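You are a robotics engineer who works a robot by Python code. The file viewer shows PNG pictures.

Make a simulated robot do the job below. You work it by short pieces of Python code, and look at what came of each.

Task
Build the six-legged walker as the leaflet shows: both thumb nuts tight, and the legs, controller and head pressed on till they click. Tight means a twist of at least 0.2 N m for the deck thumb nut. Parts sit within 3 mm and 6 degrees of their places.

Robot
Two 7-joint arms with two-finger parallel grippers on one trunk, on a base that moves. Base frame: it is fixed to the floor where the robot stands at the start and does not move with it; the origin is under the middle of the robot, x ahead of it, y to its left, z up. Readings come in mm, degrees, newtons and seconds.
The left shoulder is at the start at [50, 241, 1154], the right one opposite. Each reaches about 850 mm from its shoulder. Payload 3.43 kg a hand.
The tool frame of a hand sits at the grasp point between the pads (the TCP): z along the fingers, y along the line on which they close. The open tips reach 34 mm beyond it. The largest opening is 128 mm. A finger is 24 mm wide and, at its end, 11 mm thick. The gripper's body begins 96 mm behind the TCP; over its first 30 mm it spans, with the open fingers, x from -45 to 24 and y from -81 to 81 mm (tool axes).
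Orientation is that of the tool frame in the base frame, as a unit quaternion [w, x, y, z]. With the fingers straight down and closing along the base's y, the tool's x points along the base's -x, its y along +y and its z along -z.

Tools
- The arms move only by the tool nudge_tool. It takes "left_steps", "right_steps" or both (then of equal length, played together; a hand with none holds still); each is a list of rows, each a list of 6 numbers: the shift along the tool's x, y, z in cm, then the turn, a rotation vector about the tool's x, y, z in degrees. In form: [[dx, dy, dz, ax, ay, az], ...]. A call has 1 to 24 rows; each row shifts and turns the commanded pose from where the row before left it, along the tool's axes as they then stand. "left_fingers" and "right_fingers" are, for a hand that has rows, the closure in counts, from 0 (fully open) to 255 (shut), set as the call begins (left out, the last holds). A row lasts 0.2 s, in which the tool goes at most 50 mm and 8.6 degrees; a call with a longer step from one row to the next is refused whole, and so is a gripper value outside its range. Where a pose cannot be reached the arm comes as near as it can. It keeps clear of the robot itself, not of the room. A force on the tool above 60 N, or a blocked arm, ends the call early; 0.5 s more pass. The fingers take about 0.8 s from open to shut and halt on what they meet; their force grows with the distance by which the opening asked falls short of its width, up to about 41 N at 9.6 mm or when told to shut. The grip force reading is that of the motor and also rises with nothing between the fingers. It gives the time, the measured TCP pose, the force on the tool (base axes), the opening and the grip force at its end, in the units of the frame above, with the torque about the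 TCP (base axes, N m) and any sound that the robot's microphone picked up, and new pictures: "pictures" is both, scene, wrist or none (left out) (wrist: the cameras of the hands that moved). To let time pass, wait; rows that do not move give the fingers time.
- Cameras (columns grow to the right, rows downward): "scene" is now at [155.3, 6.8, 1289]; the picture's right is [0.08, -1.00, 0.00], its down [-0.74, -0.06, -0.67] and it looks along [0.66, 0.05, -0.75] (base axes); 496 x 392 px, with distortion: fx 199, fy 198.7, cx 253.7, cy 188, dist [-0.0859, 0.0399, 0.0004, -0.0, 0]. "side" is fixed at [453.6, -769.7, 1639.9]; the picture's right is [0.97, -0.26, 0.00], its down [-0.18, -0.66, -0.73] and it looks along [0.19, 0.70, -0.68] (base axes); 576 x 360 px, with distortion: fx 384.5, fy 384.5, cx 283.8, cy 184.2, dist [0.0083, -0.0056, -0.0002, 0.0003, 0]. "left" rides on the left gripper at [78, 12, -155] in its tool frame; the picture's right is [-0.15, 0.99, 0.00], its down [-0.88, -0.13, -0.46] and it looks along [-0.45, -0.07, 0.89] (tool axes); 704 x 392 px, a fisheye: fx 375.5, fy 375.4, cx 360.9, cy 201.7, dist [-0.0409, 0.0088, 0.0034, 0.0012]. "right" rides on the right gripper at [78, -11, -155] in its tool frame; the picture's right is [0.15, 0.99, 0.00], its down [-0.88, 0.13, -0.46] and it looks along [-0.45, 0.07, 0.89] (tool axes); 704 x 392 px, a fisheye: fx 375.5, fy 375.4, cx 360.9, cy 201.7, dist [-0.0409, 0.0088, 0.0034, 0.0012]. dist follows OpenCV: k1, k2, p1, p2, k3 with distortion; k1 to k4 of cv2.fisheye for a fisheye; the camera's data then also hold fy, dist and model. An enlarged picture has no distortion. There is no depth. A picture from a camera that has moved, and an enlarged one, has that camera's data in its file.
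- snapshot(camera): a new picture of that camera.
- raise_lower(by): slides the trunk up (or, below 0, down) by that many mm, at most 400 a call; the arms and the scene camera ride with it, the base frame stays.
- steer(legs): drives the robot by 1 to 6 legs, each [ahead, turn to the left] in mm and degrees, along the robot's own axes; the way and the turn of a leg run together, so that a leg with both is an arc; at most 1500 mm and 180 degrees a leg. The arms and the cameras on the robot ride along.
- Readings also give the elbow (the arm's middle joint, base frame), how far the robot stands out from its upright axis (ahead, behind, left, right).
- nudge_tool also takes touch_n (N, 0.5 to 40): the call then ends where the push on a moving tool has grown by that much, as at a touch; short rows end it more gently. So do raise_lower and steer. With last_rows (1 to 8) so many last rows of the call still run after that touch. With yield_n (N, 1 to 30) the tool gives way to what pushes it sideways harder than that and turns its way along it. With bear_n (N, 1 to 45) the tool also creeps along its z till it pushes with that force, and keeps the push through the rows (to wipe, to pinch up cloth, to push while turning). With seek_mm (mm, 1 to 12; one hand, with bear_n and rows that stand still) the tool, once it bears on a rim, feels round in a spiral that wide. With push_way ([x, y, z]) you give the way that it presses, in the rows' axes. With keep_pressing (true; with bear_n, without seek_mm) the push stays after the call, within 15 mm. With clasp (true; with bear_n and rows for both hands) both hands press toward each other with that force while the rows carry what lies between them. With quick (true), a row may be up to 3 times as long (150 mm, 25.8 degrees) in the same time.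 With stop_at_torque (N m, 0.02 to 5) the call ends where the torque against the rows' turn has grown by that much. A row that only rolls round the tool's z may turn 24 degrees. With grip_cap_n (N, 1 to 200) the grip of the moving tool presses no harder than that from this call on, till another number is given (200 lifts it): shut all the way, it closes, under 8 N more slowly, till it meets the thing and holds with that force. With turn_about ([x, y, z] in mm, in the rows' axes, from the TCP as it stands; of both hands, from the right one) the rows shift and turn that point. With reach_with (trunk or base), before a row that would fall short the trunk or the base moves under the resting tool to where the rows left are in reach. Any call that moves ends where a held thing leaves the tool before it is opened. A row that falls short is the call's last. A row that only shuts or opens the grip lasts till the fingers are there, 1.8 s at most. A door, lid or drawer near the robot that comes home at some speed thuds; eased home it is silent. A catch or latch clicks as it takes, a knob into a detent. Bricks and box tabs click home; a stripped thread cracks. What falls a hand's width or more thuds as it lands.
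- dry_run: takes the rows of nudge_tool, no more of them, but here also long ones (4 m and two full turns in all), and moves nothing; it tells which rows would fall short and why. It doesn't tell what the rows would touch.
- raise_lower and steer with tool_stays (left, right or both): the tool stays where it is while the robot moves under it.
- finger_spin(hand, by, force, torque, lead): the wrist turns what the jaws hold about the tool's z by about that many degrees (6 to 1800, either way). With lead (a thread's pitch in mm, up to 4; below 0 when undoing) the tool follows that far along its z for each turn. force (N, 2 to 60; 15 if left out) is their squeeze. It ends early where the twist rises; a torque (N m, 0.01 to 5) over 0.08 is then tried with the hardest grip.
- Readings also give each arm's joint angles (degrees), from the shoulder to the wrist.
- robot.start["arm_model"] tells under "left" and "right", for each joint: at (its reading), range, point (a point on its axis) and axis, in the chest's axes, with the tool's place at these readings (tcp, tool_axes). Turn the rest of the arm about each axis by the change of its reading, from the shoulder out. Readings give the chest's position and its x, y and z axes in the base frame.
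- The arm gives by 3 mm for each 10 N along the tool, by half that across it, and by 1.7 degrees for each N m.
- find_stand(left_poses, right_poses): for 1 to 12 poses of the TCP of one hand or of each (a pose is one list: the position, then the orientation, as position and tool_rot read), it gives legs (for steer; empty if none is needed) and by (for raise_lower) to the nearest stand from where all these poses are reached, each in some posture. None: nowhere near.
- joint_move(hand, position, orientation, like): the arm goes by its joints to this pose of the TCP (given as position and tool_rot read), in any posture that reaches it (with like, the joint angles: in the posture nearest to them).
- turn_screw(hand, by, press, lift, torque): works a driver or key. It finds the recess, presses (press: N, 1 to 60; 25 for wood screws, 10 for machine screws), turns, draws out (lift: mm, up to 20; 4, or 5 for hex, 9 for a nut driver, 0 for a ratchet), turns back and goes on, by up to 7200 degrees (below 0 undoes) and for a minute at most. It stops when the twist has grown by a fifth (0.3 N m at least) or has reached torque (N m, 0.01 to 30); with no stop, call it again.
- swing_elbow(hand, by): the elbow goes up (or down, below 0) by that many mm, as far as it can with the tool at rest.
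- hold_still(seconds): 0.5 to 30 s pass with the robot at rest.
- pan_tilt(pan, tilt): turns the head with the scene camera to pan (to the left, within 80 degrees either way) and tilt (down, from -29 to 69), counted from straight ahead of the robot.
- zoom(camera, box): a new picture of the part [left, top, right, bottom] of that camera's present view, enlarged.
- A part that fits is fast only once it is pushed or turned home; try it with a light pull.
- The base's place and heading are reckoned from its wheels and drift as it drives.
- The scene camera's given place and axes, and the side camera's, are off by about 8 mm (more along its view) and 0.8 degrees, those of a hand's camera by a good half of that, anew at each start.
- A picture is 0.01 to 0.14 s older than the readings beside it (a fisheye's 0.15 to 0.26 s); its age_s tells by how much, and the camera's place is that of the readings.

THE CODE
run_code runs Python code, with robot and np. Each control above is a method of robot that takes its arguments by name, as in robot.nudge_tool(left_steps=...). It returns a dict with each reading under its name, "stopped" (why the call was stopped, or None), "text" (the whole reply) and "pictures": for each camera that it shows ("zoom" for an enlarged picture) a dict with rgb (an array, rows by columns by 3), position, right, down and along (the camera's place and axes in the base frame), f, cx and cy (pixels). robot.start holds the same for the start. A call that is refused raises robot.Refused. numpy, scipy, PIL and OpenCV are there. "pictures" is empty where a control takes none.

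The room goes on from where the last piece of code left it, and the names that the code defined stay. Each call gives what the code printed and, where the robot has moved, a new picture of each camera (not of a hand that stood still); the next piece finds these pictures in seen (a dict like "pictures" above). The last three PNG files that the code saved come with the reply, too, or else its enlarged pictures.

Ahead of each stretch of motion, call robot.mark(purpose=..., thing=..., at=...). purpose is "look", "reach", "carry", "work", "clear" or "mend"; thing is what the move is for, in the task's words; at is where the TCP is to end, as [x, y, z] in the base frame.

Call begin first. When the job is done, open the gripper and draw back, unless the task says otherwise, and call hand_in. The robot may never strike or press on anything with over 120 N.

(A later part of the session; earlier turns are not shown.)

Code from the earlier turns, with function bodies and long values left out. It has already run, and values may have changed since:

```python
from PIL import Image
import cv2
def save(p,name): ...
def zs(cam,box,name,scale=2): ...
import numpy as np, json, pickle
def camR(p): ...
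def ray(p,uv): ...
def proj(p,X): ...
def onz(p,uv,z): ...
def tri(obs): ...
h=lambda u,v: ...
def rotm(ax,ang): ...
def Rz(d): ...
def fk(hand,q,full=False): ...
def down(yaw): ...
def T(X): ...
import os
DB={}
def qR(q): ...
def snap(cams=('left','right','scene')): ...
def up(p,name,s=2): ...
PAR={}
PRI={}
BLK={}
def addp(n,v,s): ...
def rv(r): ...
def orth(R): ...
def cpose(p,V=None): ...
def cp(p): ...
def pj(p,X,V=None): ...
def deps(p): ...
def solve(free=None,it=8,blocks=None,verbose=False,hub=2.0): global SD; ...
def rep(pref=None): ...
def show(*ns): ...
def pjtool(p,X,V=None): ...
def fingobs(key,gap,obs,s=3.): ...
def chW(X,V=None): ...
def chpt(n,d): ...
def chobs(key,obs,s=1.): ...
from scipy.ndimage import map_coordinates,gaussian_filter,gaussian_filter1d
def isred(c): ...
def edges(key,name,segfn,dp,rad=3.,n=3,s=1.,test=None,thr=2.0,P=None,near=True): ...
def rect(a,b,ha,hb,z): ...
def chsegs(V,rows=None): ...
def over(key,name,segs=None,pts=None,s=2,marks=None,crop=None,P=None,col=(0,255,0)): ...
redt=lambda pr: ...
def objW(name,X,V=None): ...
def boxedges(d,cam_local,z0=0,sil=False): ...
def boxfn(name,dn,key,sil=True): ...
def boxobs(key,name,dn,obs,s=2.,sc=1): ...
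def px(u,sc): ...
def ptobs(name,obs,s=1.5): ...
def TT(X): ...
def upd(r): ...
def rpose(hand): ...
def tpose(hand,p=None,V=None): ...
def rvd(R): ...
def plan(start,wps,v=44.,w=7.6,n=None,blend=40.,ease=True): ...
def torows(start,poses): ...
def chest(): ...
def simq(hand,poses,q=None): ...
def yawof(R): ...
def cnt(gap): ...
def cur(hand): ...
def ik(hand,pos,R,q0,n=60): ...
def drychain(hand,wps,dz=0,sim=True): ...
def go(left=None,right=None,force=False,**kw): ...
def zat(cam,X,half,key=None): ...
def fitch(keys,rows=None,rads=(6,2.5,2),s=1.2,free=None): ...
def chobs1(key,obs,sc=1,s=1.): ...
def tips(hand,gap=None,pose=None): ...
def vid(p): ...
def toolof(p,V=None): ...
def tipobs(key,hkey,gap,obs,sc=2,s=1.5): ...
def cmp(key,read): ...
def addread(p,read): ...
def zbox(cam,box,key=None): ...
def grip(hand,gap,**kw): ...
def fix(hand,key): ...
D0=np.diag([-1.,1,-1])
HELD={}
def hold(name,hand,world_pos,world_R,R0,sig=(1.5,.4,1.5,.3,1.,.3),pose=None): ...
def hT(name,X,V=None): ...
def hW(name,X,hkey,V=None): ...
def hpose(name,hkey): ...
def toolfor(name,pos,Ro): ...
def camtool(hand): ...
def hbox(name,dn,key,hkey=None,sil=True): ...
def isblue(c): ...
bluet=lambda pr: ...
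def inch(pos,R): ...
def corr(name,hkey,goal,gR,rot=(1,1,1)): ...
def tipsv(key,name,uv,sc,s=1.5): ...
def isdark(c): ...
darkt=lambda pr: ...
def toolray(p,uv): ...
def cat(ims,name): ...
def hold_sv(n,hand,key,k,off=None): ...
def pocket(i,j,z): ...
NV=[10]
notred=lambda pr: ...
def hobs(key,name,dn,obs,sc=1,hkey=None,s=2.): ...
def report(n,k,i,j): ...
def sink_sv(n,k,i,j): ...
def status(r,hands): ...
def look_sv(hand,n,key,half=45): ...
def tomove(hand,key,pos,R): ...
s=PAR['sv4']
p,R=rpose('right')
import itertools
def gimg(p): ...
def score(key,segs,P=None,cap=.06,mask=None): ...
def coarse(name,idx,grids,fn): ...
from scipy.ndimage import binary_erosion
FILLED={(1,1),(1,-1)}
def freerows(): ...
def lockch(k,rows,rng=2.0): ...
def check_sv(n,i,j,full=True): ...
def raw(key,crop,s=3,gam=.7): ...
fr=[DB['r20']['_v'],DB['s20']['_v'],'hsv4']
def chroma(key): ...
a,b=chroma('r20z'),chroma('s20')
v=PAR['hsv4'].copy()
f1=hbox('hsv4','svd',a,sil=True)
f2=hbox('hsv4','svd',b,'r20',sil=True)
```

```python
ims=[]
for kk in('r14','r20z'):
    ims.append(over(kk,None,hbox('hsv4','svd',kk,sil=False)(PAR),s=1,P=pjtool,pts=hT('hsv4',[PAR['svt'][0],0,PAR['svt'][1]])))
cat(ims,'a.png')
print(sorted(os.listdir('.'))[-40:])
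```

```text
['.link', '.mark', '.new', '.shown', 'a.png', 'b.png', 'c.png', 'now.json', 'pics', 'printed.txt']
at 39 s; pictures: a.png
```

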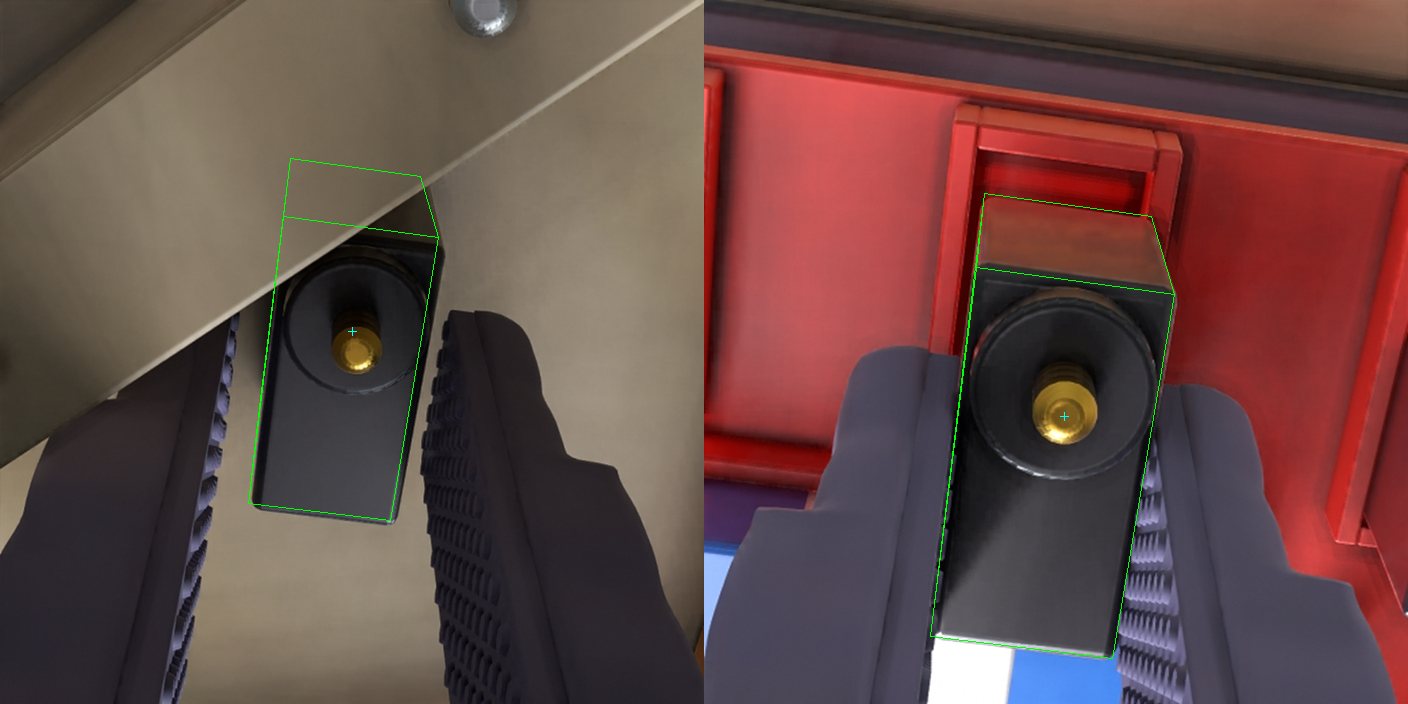

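```python
def sink_sv(n,k,i,j):
    hn='h'+n;hand=HELD[hn][0];o,_=hpose(hn,k);z0=rpose(hand)[0][2];h0=o[2]-PAR['ch'][2];zz=min(h0,3)
    p1,R1=corr(hn,k,*pocket(i,j,zz),rot=(.9,.9,1))
    robot.mark(purpose='carry',thing='servo',at=(p1-[0,0,10+zz]).tolist())
    st=cur(hand);ps=plan(st,[(p1,R1)],n=2,ease=False)+plan((p1,R1),[(p1-[0,0,13.5+zz],R1)],n=4,ease=False)
    r=robot.nudge_tool(**{hand+'_steps':torows(st,ps)},touch_n=5,pictures='wrist');upd(r);status(r,[hand])
    print('bottom at',zz-(p1[2]-rpose(hand)[0][2]),'(floor -10)')
sink_sv('sv4','r20',0,1)
```

```text
right [569.3 298.9 937. ] yaw -74.95 z [-0.72  3.01] F [-0.1, 0.2, 0.1] T [0.02, -0.01, 0.0] gap 18.8 40.9 q [ 91  -1 -88  74 -90  90  -6]
t 40.6 stopped stopped in row 6 (right hand): the force on the tool changed by as much as was asked; the commanded pose now lies on the row's line, as far along as the tool got []
bottom at -7.841502119065467 (floor -10)
at 41 s; pictures: scene, right, side
```

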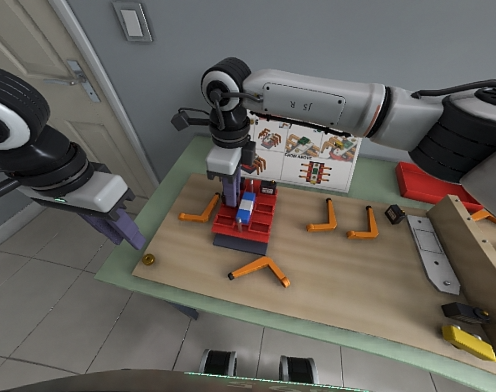

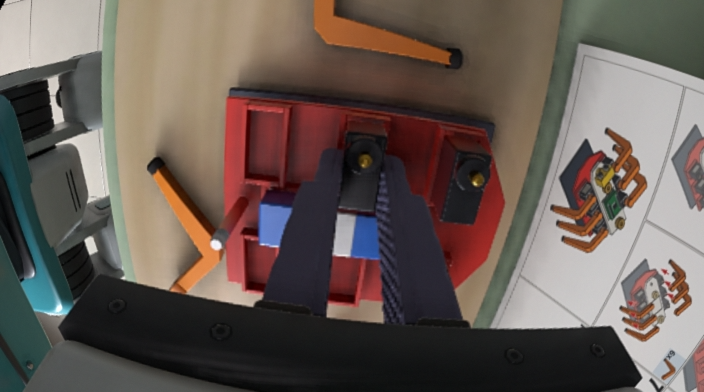

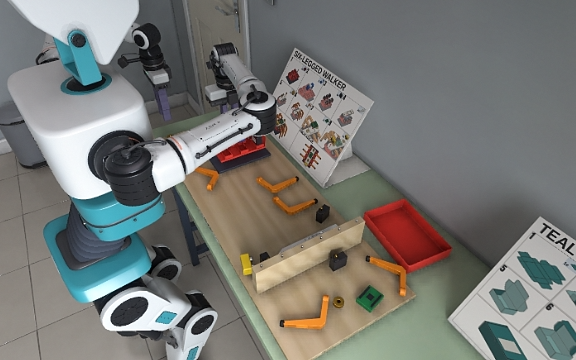

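```python
boxobs('r13s','sv5','svd',[((1,-1,1),(169,404)),((-1,-1,1),(489,183)),((-1,1,1),(552,346)),((1,1,1),(238,551)),((1,-1,0),(87,402))],s=3);tipsv('r13s','sv5',(326,431),1,s=3)
ptobs('peg3',[('r13d',(586,541),1)],s=2);ptobs('peg4',[('r13s',(106,183),1)],s=2)
solve();show('sv5','rackB','peg4','bz','ch');rep(['sv5pt','sv5tip','pt_peg4','pt_peg3'])
E=TT(onz(cp(DB['r13s']),[(0,402),(558,0)],PAR['rackB'][2]));print('rack edge',E,'servo',TT(objW('sv5',[[12,-9.6,36],[-12,-9.6,36],[0,0,0]])))
FILLED.add((0,1))
robot.mark(purpose='clear',thing='servo',at=(rpose('right')[0]+[0,0,55]).tolist())
grip('right',29,pictures='none')
s=PAR['sv5'];Y5=rotm(Rz(15)[:,0],np.radians(4))@down(s[2]-360);print(Y5[:,2]@Rz(15))
tip5=objW('sv5',[0,2.5,18])[0];g5=tip5-34*Y5[:,2];p,R=rpose('right')
robot.mark(purpose='reach',thing='servo',at=g5.tolist())
r=go(right=[(p+[0,0,58],R),(g5+[0,0,110],Y5),(g5+[0,0,80],Y5)],blend=30)
look_sv('right','sv5','r21').save('a.png')
```

```text
Traceback (most recent call last):
  File "code46", line 4, in <module>
    solve();show('sv5','rackB','peg4','bz','ch');rep(['sv5pt','sv5tip','pt_peg4','pt_peg3'])
    ~~~~~^^
  File "code13", line 40, in solve
    r0=f(PAR);w=1/np.sqrt(1+(r0/hub)**2) ;idx=[];J=[]
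  File "code14", line 27, in f
    U=P(p,np.array(segfn(V)).reshape(-1,3),V).reshape(-1,2,2)[I];t=U[:,1]-U[:,0];t/=np.linalg.norm(t,axis=1)[:,None];e=M-U[:,0]
      ~~~~~~~~~~~~~~~~~~~~~~~~~~~~~~~~~~~~~~~~~~~~~~~~~~~~~~~^^^
IndexError: index 41 is out of bounds for axis 0 with size 32
at 41 s; pictures: none, as the robot has not moved
```

```python
BLK.pop('che_l11z',None)
solve();show('sv5','rackB','peg4','bz','ch');rep(['sv5pt','sv5tip','pt_peg4','pt_peg3'])
E=TT(onz(cp(DB['r13s']),[(0,402),(558,0)],PAR['rackB'][2]));print('rack edge',E,'servo',TT(objW('sv5',[[12,-9.6,36],[-12,-9.6,36],[0,0,0]])))
FILLED.add((0,1))
s=PAR['sv5'];Y5=rotm(Rz(15)[:,0],np.radians(4))@down(s[2]-360);print(Y5[:,2]@Rz(15))
tip5=objW('sv5',[0,2.5,18])[0];g5=tip5-34*Y5[:,2];p,R=rpose('right');print(TT(tip5))
assert (Y5[:,2]@Rz(15))[1]>0
robot.mark(purpose='clear',thing='servo',at=(rpose('right')[0]+[0,0,55]).tolist())
grip('right',29,pictures='none')
robot.mark(purpose='reach',thing='servo',at=g5.tolist())
r=go(right=[(p+[0,0,58],R),(g5+[0,0,110],Y5),(g5+[0,0,80],Y5)],blend=30)
look_sv('right','sv5','r21').save('a.png')
```

```text
sv5 [ 740.03 -248.46  194.37] +- [0.34 0.35 0.38]
rackB [ 527.86 -274.75  915.43] +- [0.37 0.42 0.67]
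peg4 [ 700.34 -218.1   921.31] +- [0.38 0.34 0.76]
bz [831.22] +- [0.45]
ch [578.3  264.78 892.02  15.04] +- [0.19 0.18 0.42 0.04]
pt_peg3_sideR 2 rms 0.10 max 0.1 | pt_peg3_r1a 2 rms 0.20 max 0.3 | pt_peg3_r1b 2 rms 0.22 max 0.2 | pt_peg3_s1a 2 rms 0.13 max 0.1 | pt_peg4_sideR 2 rms 0.29 max 0.4 | pt_peg4_r1b 2 rms 0.22 max 0.3 | pt_peg4_s1a 2 rms 0.44 max 0.4 | sv5pt_r2b 12 rms 0.43 max 0.7 | sv5tip_r2b 2 rms 0.66 max 0.9 | sv5tip_sideR 2 rms 0.33 max 0.4 | pt_peg3_r2b 2 rms 0.19 max 0.2 | pt_peg4_r2b 2 rms 0.24 max 0.3 | sv5pt_r13s 10 rms 0.56 max 1.0 | sv5tip_r13s 2 rms 0.41 max 0.5 | pt_peg3_r13d 2 rms 0.14 max 0.2 | pt_peg4_r13s 2 rms 0.10 max 0.1 | 
rack edge [[ 605.47 -402.71  915.43]
 [ 659.94 -402.86  915.43]] servo [[ 638.62 -421.8   867.22]
 [ 662.62 -422.06  867.22]
 [ 650.51 -431.53  831.22]]
[-0.    0.07 -1.  ]
[[ 650.49 -434.03  849.22]]
right [569.3 298.9 936.9] yaw -74.95 z [-0.72  3.01] F [-0.1, -0.2, -0.2] T [0.01, 0.03, 0.04] gap 29.0 0.0 q [ 91  -1 -88  74 -90  90  -6]
t 41.4 stopped None []
right [ 738.9 -254.8  964.2] yaw -165.97 z [-1.04  3.79] F [0.3, -0.5, -0.1] T [-0.02, -0.01, 0.02] gap 29.0 0.0 q [ 90  86 -81  98 -85  97  22]
t 45.5 stopped None []
sv5 in tool [  2.91   2.97 132.99] yaw diff 0.3103152679639152
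sv5e_r21 10 rms 0.89 max 1.3 |
at 45 s; pictures: scene, right, side, a.png
```

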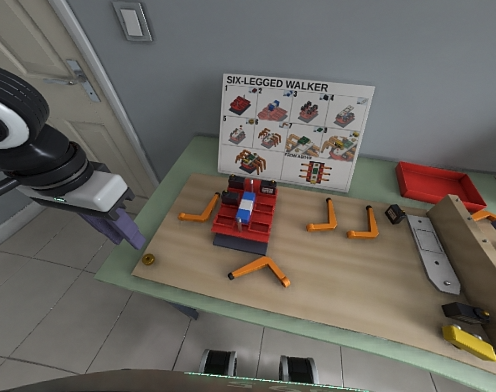

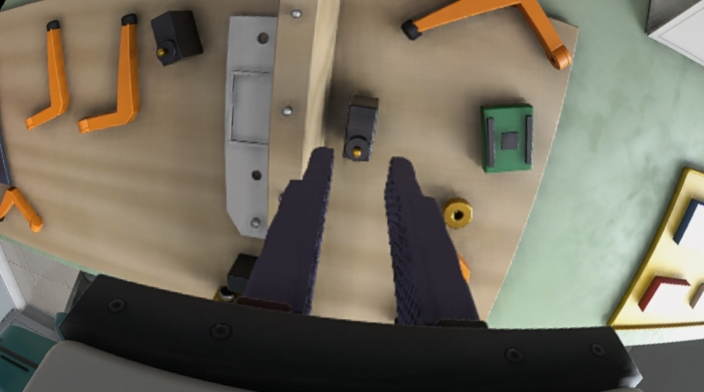

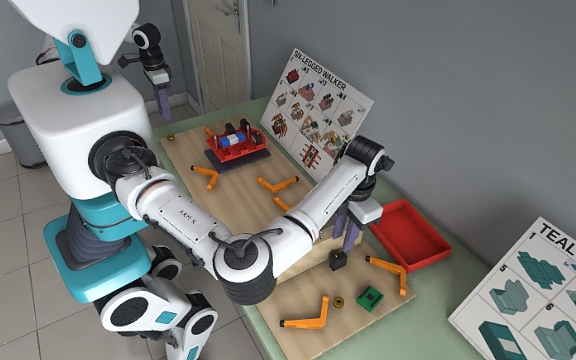

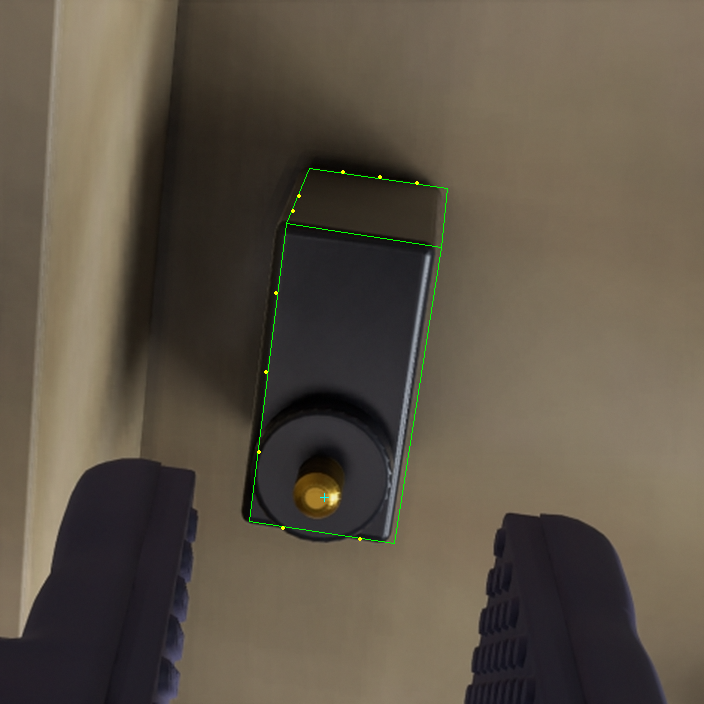

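```python
BLK.pop('sv5e_r21')
boxobs('r21','sv5','svd',[((1,-1,1),(240,521)),((1,1,1),(388,542)),((-1,-1,1),(278,225)),((-1,1,1),(433,247)),((-1,-1,0),(302,167)),((-1,1,0),(438,186))],s=2);tipsv('r21','sv5',(315,498),1,s=1.5)
zbox('right',[215,5,345,250],'r21d');zbox('right',[435,90,550,240],'r21c');zbox('right',[395,0,585,85],'r21l');zbox('right',[15,5,210,145],'r21m')
solve([DB['r21']['_v'],'sv5']);rep(['sv5pt_r21','sv5tip_r21']);cmp('r21',rpose('right'));show('sv5')
tip5=objW('sv5',[0,2.0,18])[0];g5=tip5-34*Y5[:,2]
for dz in(0,18,45,66): print(dz,'inner/outer Y of the rack-side finger',TT(tip5-dz*Y5[:,2]-Y5[:,1]*14.5)[0,1],TT(tip5-dz*Y5[:,2]-Y5[:,1]*(14.5+(16 if dz>=45 else 11)))[0,1])
print(TT(objW('sv5',[0,-9.7,36])))
cat([over('r21d',None,s=1.4,pts=[PAR['peg4'],PAR['peg3']])],'a.png')
```

```text
sv5pt_r21 12 rms 0.62 max 1.3 | sv5tip_r21 2 rms 0.73 max 0.8 | 
r21 [ 739.5  -255.87  964.26] true-read [ 0.6  -1.07  0.06] [-0.07  0.07  0.04]  true-cam [-0.31 -1.29 -0.7 ] [-0.09 -0.14 -0.1 ]
sv5 [ 740.01 -248.39  194.44] +- [0.12 0.11 0.23]
0 inner/outer Y of the rack-side finger -418.9867231905011 -408.01418766649346
18 inner/outer Y of the rack-side finger -420.24233971789533 -409.2698041938877
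45 inner/outer Y of the rack-side finger -422.1257645089867 -406.1657128377029
66 inner/outer Y of the rack-side finger -423.5906504576134 -407.63059878632953
[[ 650.6  -421.75  867.22]]
at 45 s; pictures: a.png
```

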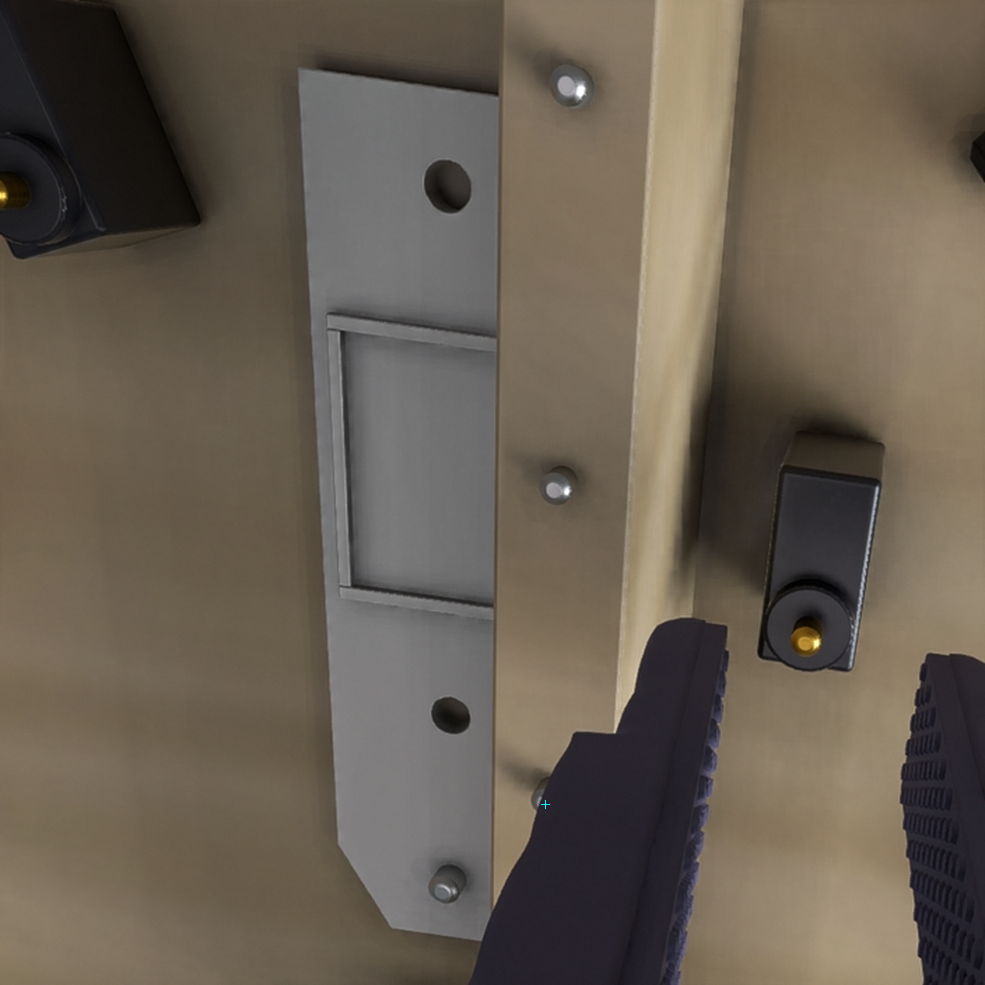

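```python
tg=tomove('right','r21',g5,Y5);p,R=rpose('right')
r=go(right=[(tg[0]+[0,0,62],tg[1]),tg],v=20,blend=0,ease=False,touch_n=5)
assert not r['stopped']
zat('right',rpose('right')[0]+rpose('right')[1]@[3,0,44],38,'r22')
grip('right',0)
zat('right',rpose('right')[0]+rpose('right')[1]@[3,0,44],38,'r23')
p,R=rpose('right')
robot.mark(purpose='carry',thing='servo',at=pocket(0,-1,48)[0].tolist())
st=cur('right');r=robot.nudge_tool(right_steps=torows(st,[(p+[0,0,z],R) for z in(3,12,32,62,92,112,120)]),pictures='wrist');upd(r);status(r,['right'])
zat('right',rpose('right')[0]+rpose('right')[1]@[3,0,44],38,'r24')
cat([Image.fromarray(DB[k]['rgb']).crop((120,50,590,704)) for k in('r22','r23','r24')],'a.png')
```

```text
right [ 740.5 -251.9  882.6] yaw -165.86 z [-1.15  3.67] F [-0.1, 0.1, -0.2] T [0.02, 0.03, 0.01] gap 29.0 0.1 q [ 80  85 -86  98 -88  83  21]
t 49.1 stopped None []
right [ 740.6 -251.9  882.7] yaw -165.86 z [-1.15  3.67] F [0.3, -0.1, 0.7] T [0.02, -0.02, 0.02] gap 18.4 41.0 q [ 80  85 -86  98 -88  83  21]
t 49.9 stopped None []
right [ 740.4 -251.5 1003.2] yaw -165.86 z [-1.15  3.67] F [0.1, 0.1, -0.3] T [0.0, 0.0, 0.0] gap 18.4 41.0 q [ 90  84 -74  96 -85 104  23]
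t 51.8 stopped None []
at 52 s; pictures: scene, right, side, a.png
```

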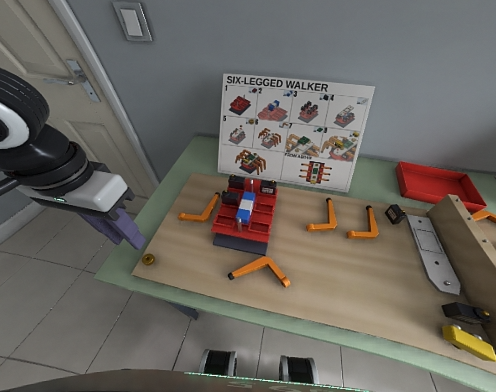

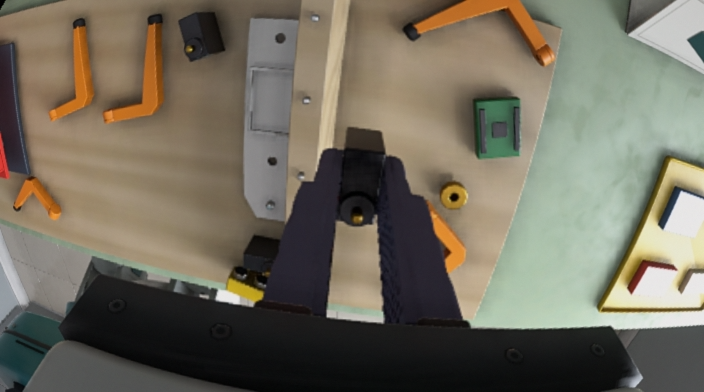

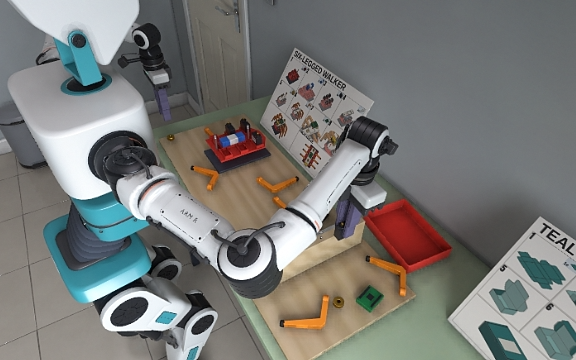

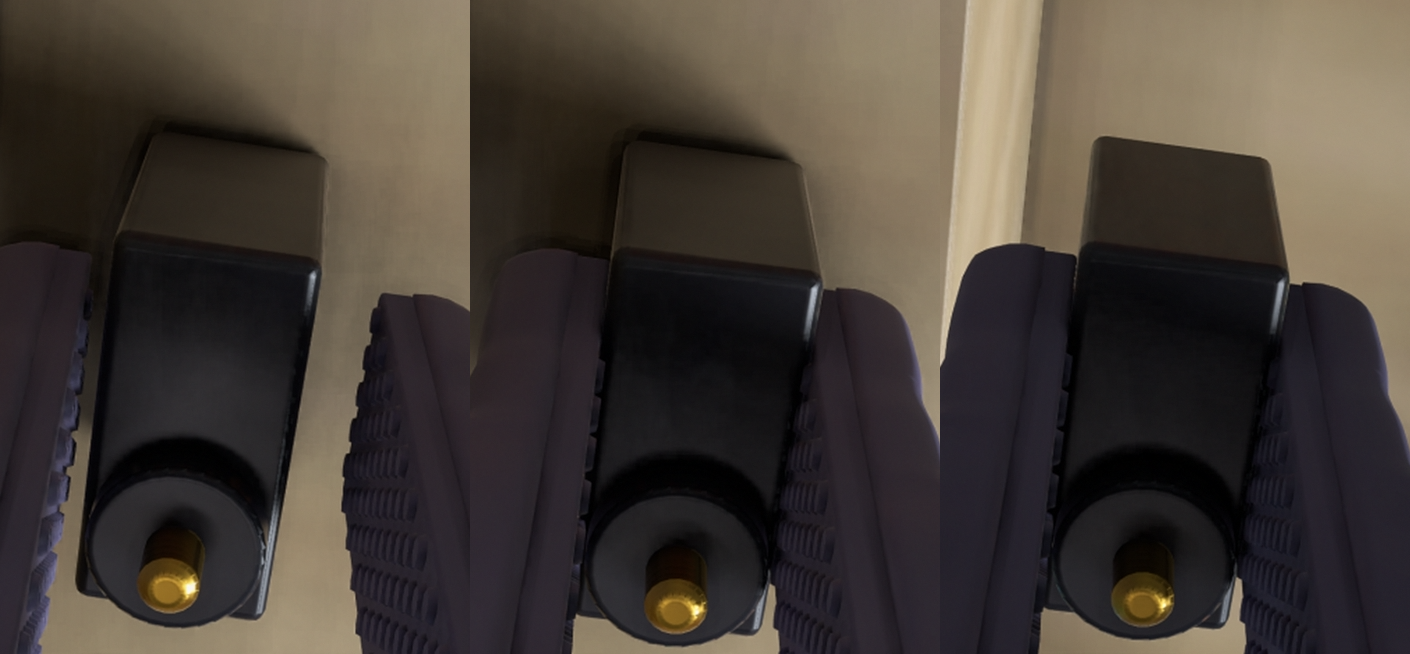

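```python
HELD['hsv5']=('right',D0);addp('hsv5',[0,0,51,0,0,0],[2,.3,1.5,.3,1,.3])
hobs('r24','hsv5','svd',[((-1,-1,0),(276,185)),((-1,1,0),(451,208)),((-1,-1,1),(259,288)),((-1,1,1),(470,315)),((1,-1,1),(222,658)),((1,1,1),(408,680))],s=3)
solve(['hsv5']);show('hsv5');rep(['hsv5']);BLK.pop('hsv5pt_r24');PRI['hsv5']=(PAR['hsv5'].copy(),np.array([1.5,.3,1.5,.25,1.2,.25]))
hov=toolfor('hsv5',*pocket(0,-1,9))
robot.mark(purpose='carry',thing='servo',at=hov[0].tolist())
r=go(right=[(hov[0]+[0,0,55],hov[1]),hov],blend=30,v=33)
def check_sv(n,i,j,k=None):
    hn='h'+n;hand=HELD[hn][0];NV[0]+=5;k=hand[0]+str(NV[0]);kz=k+'z';ks='s'+str(NV[0]);snap(('scene',))
    t,R=rpose(hand);c=pocket(i,j,0)[0]
    zat(hand,t+R@[0,0,58],95,k);zat(hand,t+R@(PAR[hn][:3]+[3,0,-8]),38,kz);zat('scene',c+[0,0,5],60,ks)
    fr=[DB[k]['_v'],deps(DB[ks])[1],hn];rows=freerows()
    lockch(k,rows);lockch(ks,rows,1.)
    fitch([k,ks],rows=rows,rads=(2.5,2),free=fr)
    a,b=chroma(kz),chroma(ks);f1=hbox(hn,'svd',a,sil=True);f2=hbox(hn,'svd',b,k,sil=True);f3=hbox(hn,'svd',a,sil=False)
    fn=lambda:score(a,f1(PAR),pjtool,cap=.08)+score(b,f2(PAR),cap=.08)+.5*score(a,f3(PAR),pjtool,cap=.04)
    print(coarse(hn,[0,2,4],[np.arange(-2,2.1,.5),np.arange(-2,7,.7),np.arange(-4,4.1,1)],fn))
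    print(coarse(hn,[0,2,4],[np.arange(-.4,.5,.2),np.arange(-.6,.7,.3),np.arange(-.6,.7,.3)],fn))
    m=PRI[hn][0].copy();m[[0,2,4]]=PAR[hn][[0,2,4]];PRI[hn]=(m,PRI[hn][1])
    for rad in(4,3):
        edges(kz,'che',lambda V:chsegs(V,[(i,j)]),['ch','chd'],rad=3,s=2,test=redt)
        edges(a,hn,hbox(hn,'svd',a,sil=True),[hn,'svd'],rad=rad,n=3,P=pjtool,s=2.5,thr=1.5)
        edges(b,hn,hbox(hn,'svd',b,k),[hn,'svd','mt_'+hand]+deps(DB[k]),rad=2.5,n=4,s=1.2,thr=2.5)
        solve(fr)
    rep(['che_'+k,'che_'+ks,hn,'read_'+DB[k]['_v']]);show(hn);report(n,k,i,j)
    A=over(kz,None,np.r_[hbox(hn,'svd',kz,k,False)(PAR),chsegs(PAR,[(i,j)])],s=1)
    B=over(ks,None,np.r_[hbox(hn,'svd',ks,k,True)(PAR),chsegs(PAR,[(i,j)])[:4]],s=1.8,crop=(100,0,800,700));cat([A,B],'a.png')
    return k
NV[0]=25
k=check_sv('sv5',0,-1)
```

```text
hsv5 [ 0.56 -0.05 49.57 -0.08 -0.57 -0.28] +- [0.37 0.15 0.81 0.24 0.44 0.23]
hsv5pt_r24 12 rms 0.63 max 1.7 | 
right [586.2 221.4 952.9] yaw -74.63 z [-0.2   0.87] F [1.3, 0.3, -0.1] T [0.0, -0.01, 0.01] gap 18.4 41.2 q [ 92  12 -86  89 -88  94  -4]
t 56.0 stopped None []
(np.float64(0.9780563429144271), (np.float64(2.0), np.float64(1.5), np.float64(0.0)))
(np.float64(1.018489399586672), (np.float64(0.4), np.float64(0.6), np.float64(0.29999999999999993)))
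read_v26_right 6 rms 1.11 max 1.8 | che_r30 26 rms 0.84 max 1.7 | che_s30 32 rms 0.54 max 1.2 | che_r30z 5 rms 0.70 max 1.0 | hsv5_r30zC 13 rms 0.62 max 1.0 | hsv5_s30C 20 rms 1.00 max 2.0 | 
hsv5 [ 2.86  0.11 51.97  0.06 -0.57 -0.15] +- [0.16 0.11 0.39 0.2  0.36 0.21]
offset a,b,z [-2.77 -0.22  9.15] rot [0.2  0.02 0.48]
at 56 s; pictures: scene, right, side, a.png
```

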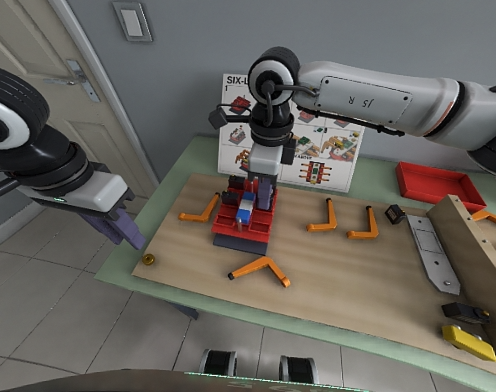

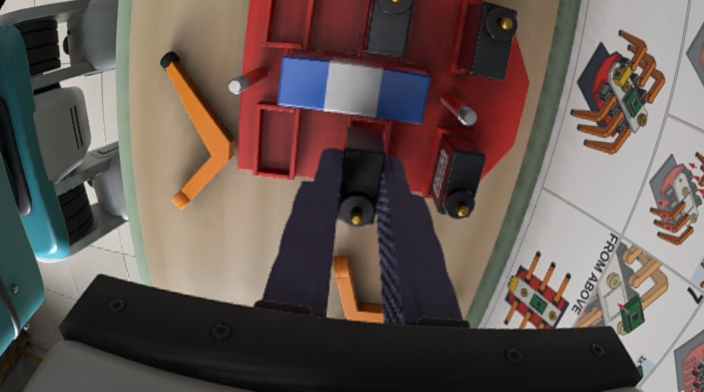

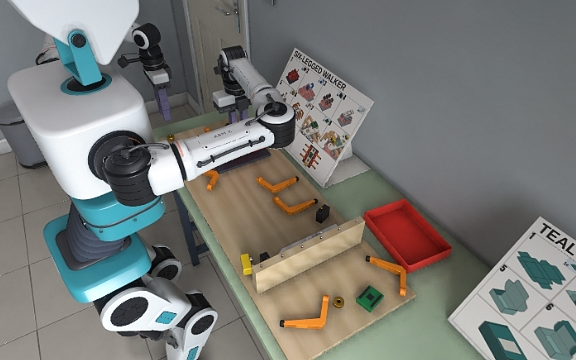

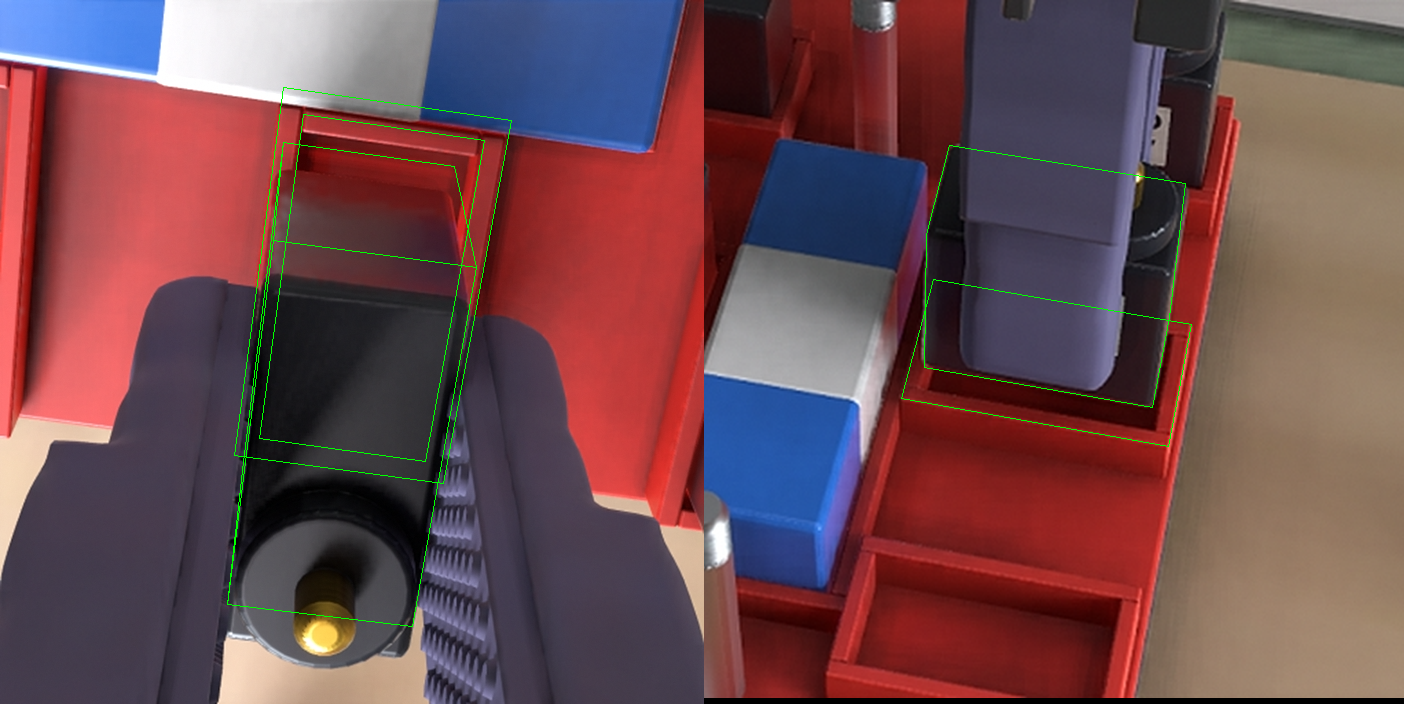

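```python
def drop(*pref):
    for kk in list(BLK):
        if kk.startswith(pref): BLK.pop(kk)
drop('hsv5','che_r30')
cat([raw('r30',(0,0,704,440),1.3,.8),raw('r30z',(240,80,540,330),2,.8)],'a.png')
```

```text
at 56 s; pictures: a.png
```

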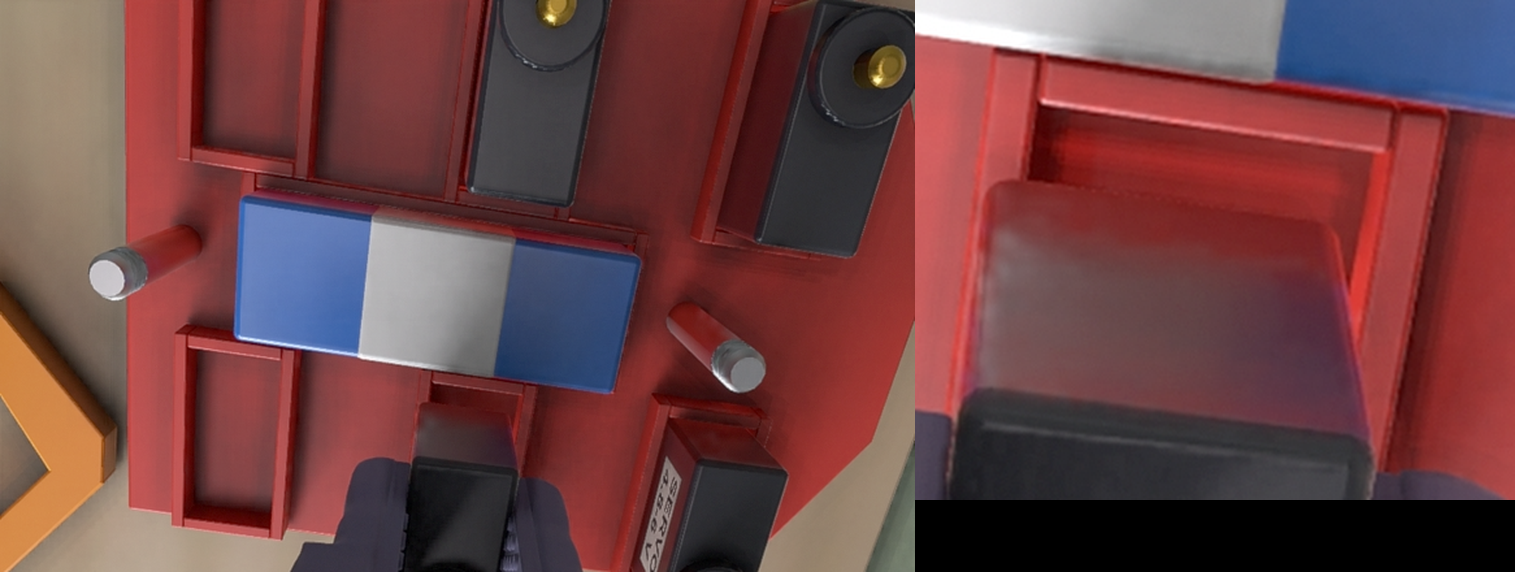

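```python
def disc(key,X,rmm,rng=25,ch=None):
    p=DB[key];u=pj(p,X)[0];o,R=cpose(p);r=rmm*p['f']/((X-o)@R[:,2]);a=p['rgb'].astype(np.float32);g=a.min(-1) if ch is None else ch(a)
    H,W=g.shape
    if not(r<u[0]<W-r and r<u[1]<H-r):return None
    th=np.linspace(0,2*np.pi,48,endpoint=False);Cc=pj(p,X+np.c_[np.cos(th),np.sin(th),0*th]*rmm)-u;g=gaussian_filter(g,.8);best=(-1e9,None)
    dx,dy=np.meshgrid(np.arange(-rng,rng+.1,.5),np.arange(-rng,rng+.1,.5));c=u+np.c_[dx.ravel(),dy.ravel()]
    for sc in(.85,.92,1,1.08):
        A=c[:,None]+Cc*sc*.88;B=c[:,None]+Cc*sc*1.14;I=c[:,None]+Cc[::4]*.4
        va=map_coordinates(g,[A[...,1],A[...,0]],order=1);vb=map_coordinates(g,[B[...,1],B[...,0]],order=1);vi=map_coordinates(g,[I[...,1],I[...,0]],order=1)
        s=np.minimum(np.abs(va-vb),25).mean(1)-np.c_[va,vi].std(1)*1.5;j=s.argmax()
        if s[j]>best[0]:best=(s[j],c[j],sc)
    return best
for sgn in(-1,1): print(disc('r30',chW(chpt(('s',sgn),PAR['chd']))[0],3.0))
print(px([(106,279),(745,372)],1.3))
chobs1('r30',[(('s',-1),(106,279)),(('s',1),(745,372)),(('p',-1,-1,-1,1),(176,333)),(('p',-1,-1,-1,-1),(172,524)),(('p',-1,-1,1,-1),(283,539)),(('p',-1,1,-1,-1),(177,158)),(('p',-1,1,1,-1),(309,179))],sc=1.3,s=1.2)
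fr=[DB['r30']['_v'],DB['s30']['_v'],'hsv5'];PRI['hsv5']=(np.array([.56,0,49.6,0,-.57,-.2]),np.array([1,.3,1,.25,.7,.25]))
hobs('r30z','hsv5','svd',[((-1,-1,0),(276.5,168)),((-1,1,0),(450,192)),((-1,-1,1),(260,274)),((-1,1,1),(469.5,300)),((1,-1,1),(227,637)),((1,1,1),(407,659))],s=3)
solve(fr);fitch(['r30'],rows=freerows(),rads=(2.5,2),free=fr);edges('r30z','che',lambda V:chsegs(V,[(0,-1)]),['ch','chd'],rad=3,s=2,test=redt)
edges('s30C','hsv5',hbox('hsv5','svd','s30C','r30'),['hsv5','svd','mt_right']+deps(DB['r30']),rad=3,n=4,s=1.2,thr=2.5);solve(fr)
rep(['che_r30','chpt_r30','hsv5','read_v26']);show('hsv5');report('sv5','r30',0,-1);cmp('r30',rpose('right'))
def view_sv(n,k,i,j):
    hn='h'+n;kz=k+'z';ks='s'+k[1:]
    A=over(kz,None,np.r_[hbox(hn,'svd',kz,k,False)(PAR),chsegs(PAR,[(i,j)])],s=1,crop=(150,0,600,704))
    B=over(ks,None,np.r_[hbox(hn,'svd',ks,k,True)(PAR),chsegs(PAR,[(i,j)])[:4]],s=1.8,crop=(220,60,680,560));cat([A,B],'a.png')
view_sv('sv5','r30',0,-1)
```

```text
(np.float32(21.176554), array([ 82.51, 214.62]), 0.92)
(np.float32(21.628344), array([574.57, 287.24]), 0.92)
[[ 81.42 214.5 ]
 [572.96 286.04]]
read_v26_right 6 rms 1.68 max 3.2 | chpt_r30 14 rms 1.41 max 3.1 | hsv5pt_r30z 12 rms 0.82 max 2.0 | che_r30 36 rms 0.63 max 1.6 | che_r30z 6 rms 0.40 max 0.7 | hsv5_s30C 17 rms 1.04 max 2.3 | 
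hsv5 [ 0.41 -0.14 49.59 -0.01 -0.45 -0.26] +- [0.17 0.14 0.36 0.21 0.28 0.2 ]
offset a,b,z [-2.92 -0.41 12.38] rot [ 0.39 -0.03  0.51]
r30 [586.64 223.   953.97] true-read [0.44 1.6  1.07] [-0.06  0.01 -0.07]  true-cam [1.63 0.42 1.85] [ 0.09 -0.1  -0.05]
at 56 s; pictures: a.png
```

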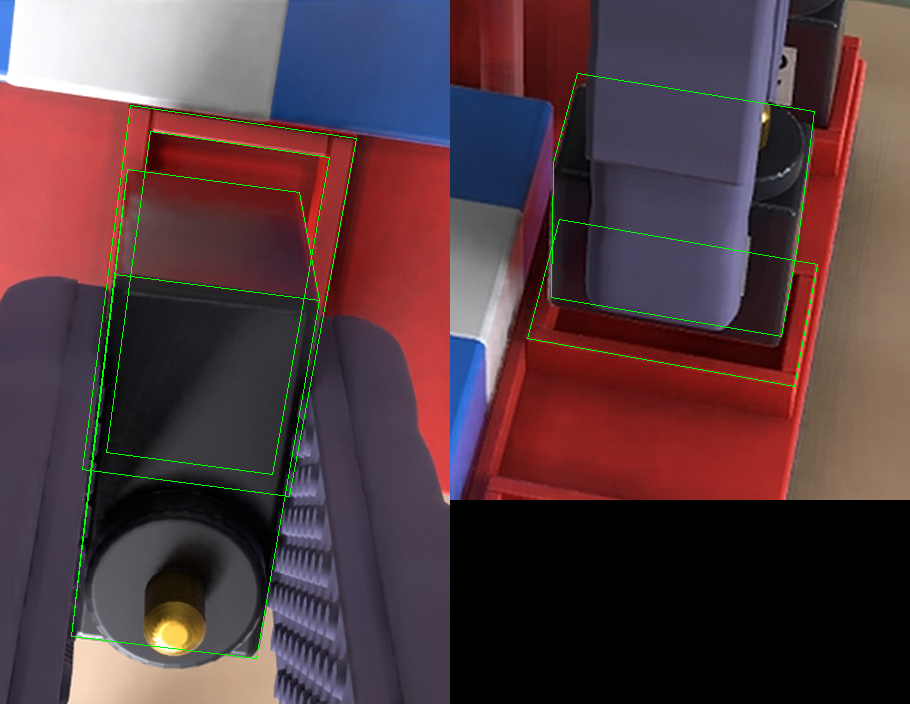

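```python
drop('hsv5');addp('svd2',[39.5,19.5,36.5],[.4,.4,.6])
PRI['hsv5']=(np.array([.56,0,51,0,-.3,-.2]),np.array([1,.3,1.5,.25,.7,.25]))
hobs('r30z','hsv5','svd2',[((-1,-1,0),(276.5,168)),((-1,1,0),(450,192)),((-1,-1,1),(260,274)),((-1,1,1),(469.5,300)),((1,-1,1),(227,637)),((1,1,1),(407,659))],s=3)
hobs('s30','hsv5','svd',[((-1,-1,0),(319,364)),((1,-1,0),(549,406)),((-1,1,1),(353,144)),((1,-1,1),(567,268))],sc=1.8,hkey='r30',s=1.2)
solve(fr+['svd2']);edges('s30C','hsv5',hbox('hsv5','svd','s30C','r30'),['hsv5','svd','mt_right']+deps(DB['r30']),rad=2.5,n=4,s=1.2,thr=2.5);solve()
rep(['che_r30','chpt_r30','hsv5','read_v26']);show('hsv5','svd2','cam_right','mt_right','chd');report('sv5','r30',0,-1)
sink_sv('sv5','r30',0,-1)
```

```text
read_v26_right 6 rms 1.40 max 2.8 | chpt_r30 14 rms 1.25 max 2.6 | che_r30 36 rms 0.61 max 1.5 | che_r30z 6 rms 0.37 max 0.6 | hsv5pt_r30z 12 rms 0.85 max 2.3 | hsv5pt_s30 8 rms 1.33 max 2.5 | hsv5_s30C 17 rms 0.69 max 1.5 | 
hsv5 [ 0.42 -0.15 50.71  0.04 -0.42 -0.26] +- [0.22 0.16 0.52 0.2  0.27 0.19]
svd2 [39.28 19.46 36.93] +- [0.24 0.22 0.44]
cam_right [ 0.83 -2.03  5.03 -0.19 -0.23  0.33] +- [0.33 0.35 0.47 0.06 0.06 0.05]
mt_right [  77.46  -11.57 -156.18] +- [0.25 0.25 0.25]
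chd [ 54.88  40.93  13.28  23.25   2.71 -12.03  43.21  17.19  -2.02 -10.6  -68.65  44.87  42.52 -81.38  65.38] +- [0.05 0.04 0.02 0.03 0.02 0.09 0.07 0.08 0.16 0.3  0.18 0.17 0.22 0.17 0.16]
offset a,b,z [-2.99 -0.58 10.69] rot [0.41 0.04 0.51]
right [588.7 224.3 934.2] yaw -75.14 z [-0.13  0.39] F [-0.8, 0.3, 0.6] T [-0.04, 0.0, 0.02] gap 18.4 41.0 q [ 90  11 -87  88 -90  92  -4]
t 57.9 stopped stopped in row 6 (right hand): the force on the tool changed by as much as was asked; the commanded pose now lies on the row's line, as far along as the tool got []
bottom at -8.012636092907428 (floor -10)
at 58 s; pictures: scene, right, side
```

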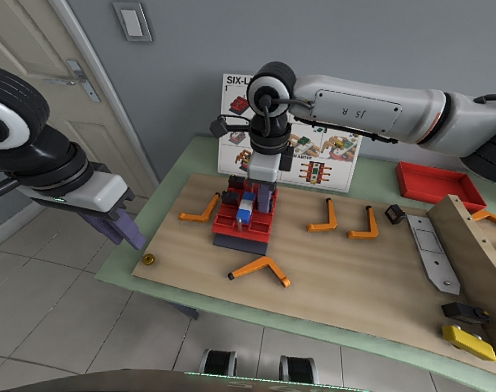

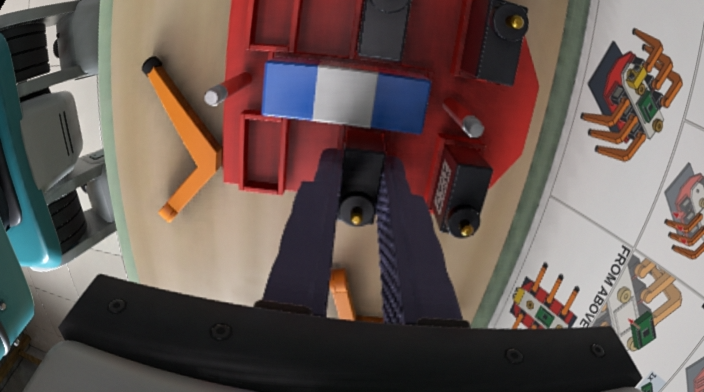

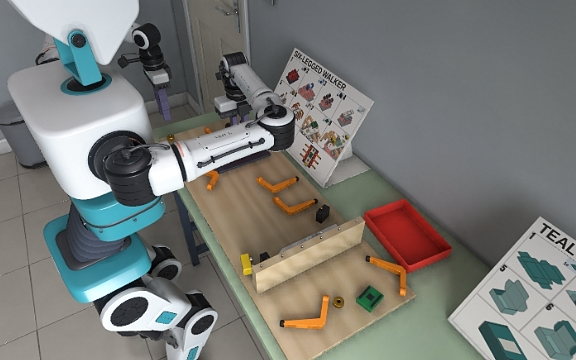

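```python
FILLED.add((0,-1))
s=PAR['sv2'];Y=down(s[2]+180);g=objW('sv2',[0,0,17+34])[0];p,R=rpose('right')
W=[(p+[0,0,55],R),(g+[0,0,95],Y),(g,Y)]
go(right=W,dry=True,blend=35)
robot.mark(purpose='clear',thing='servo',at=(p+[0,0,55]).tolist())
grip('right',33,pictures='none')
robot.mark(purpose='reach',thing='servo',at=g.tolist())
r=go(right=W,blend=35,rg=38)
def gold(key,X,rng=45):
    p=DB[key];u=pj(p,X)[0];a=gaussian_filter(p['rgb'].astype(float),(1,1,0));m=(a[...,0]>1.7*a[...,2]+12)&(a[...,1]>.55*a[...,0])&(a[...,1]>1.3*a[...,2]+6)
    n,l,st,c=cv2.connectedComponentsWithStats(m.astype('uint8'));ok=[i for i in range(1,n) if np.linalg.norm(c[i]-u)<rng and st[i,4]>60]
    if not ok:return None
    i=max(ok,key=lambda i:st[i,4]);return c[i],st[i]
c=PAR['sv2'];zat('right',objW('sv2',[0,0,28])[0],38,'r32')
over('r32','a.png',boxfn('sv2','svd','r32',False)(PAR),s=1,pts=objW('sv2',[PAR['svt'][0],0,PAR['svt'][1]]))
```

```text
21 rows every row is in reach
right sim [  93.67   59.92 -101.31   95.93  -89.     81.72 -156.38] 0.003817472630716309
right [588.7 224.3 934.2] yaw -75.14 z [-0.13  0.39] F [0.0, 0.4, -0.5] T [-0.01, 0.01, -0.02] gap 33.0 0.1 q [ 90  11 -87  88 -90  92  -4]
t 58.6 stopped None []
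right [755.7 -86.2 881.2] yaw 35.38 z [0.11 0.03] F [0.5, -0.1, 0.1] T [0.0, 0.01, 0.03] gap 37.7 0.1 q [  80   61  -84   96  -95   88 -156]
t 63.2 stopped None []
at 63 s; pictures: scene, right, side, a.png
```

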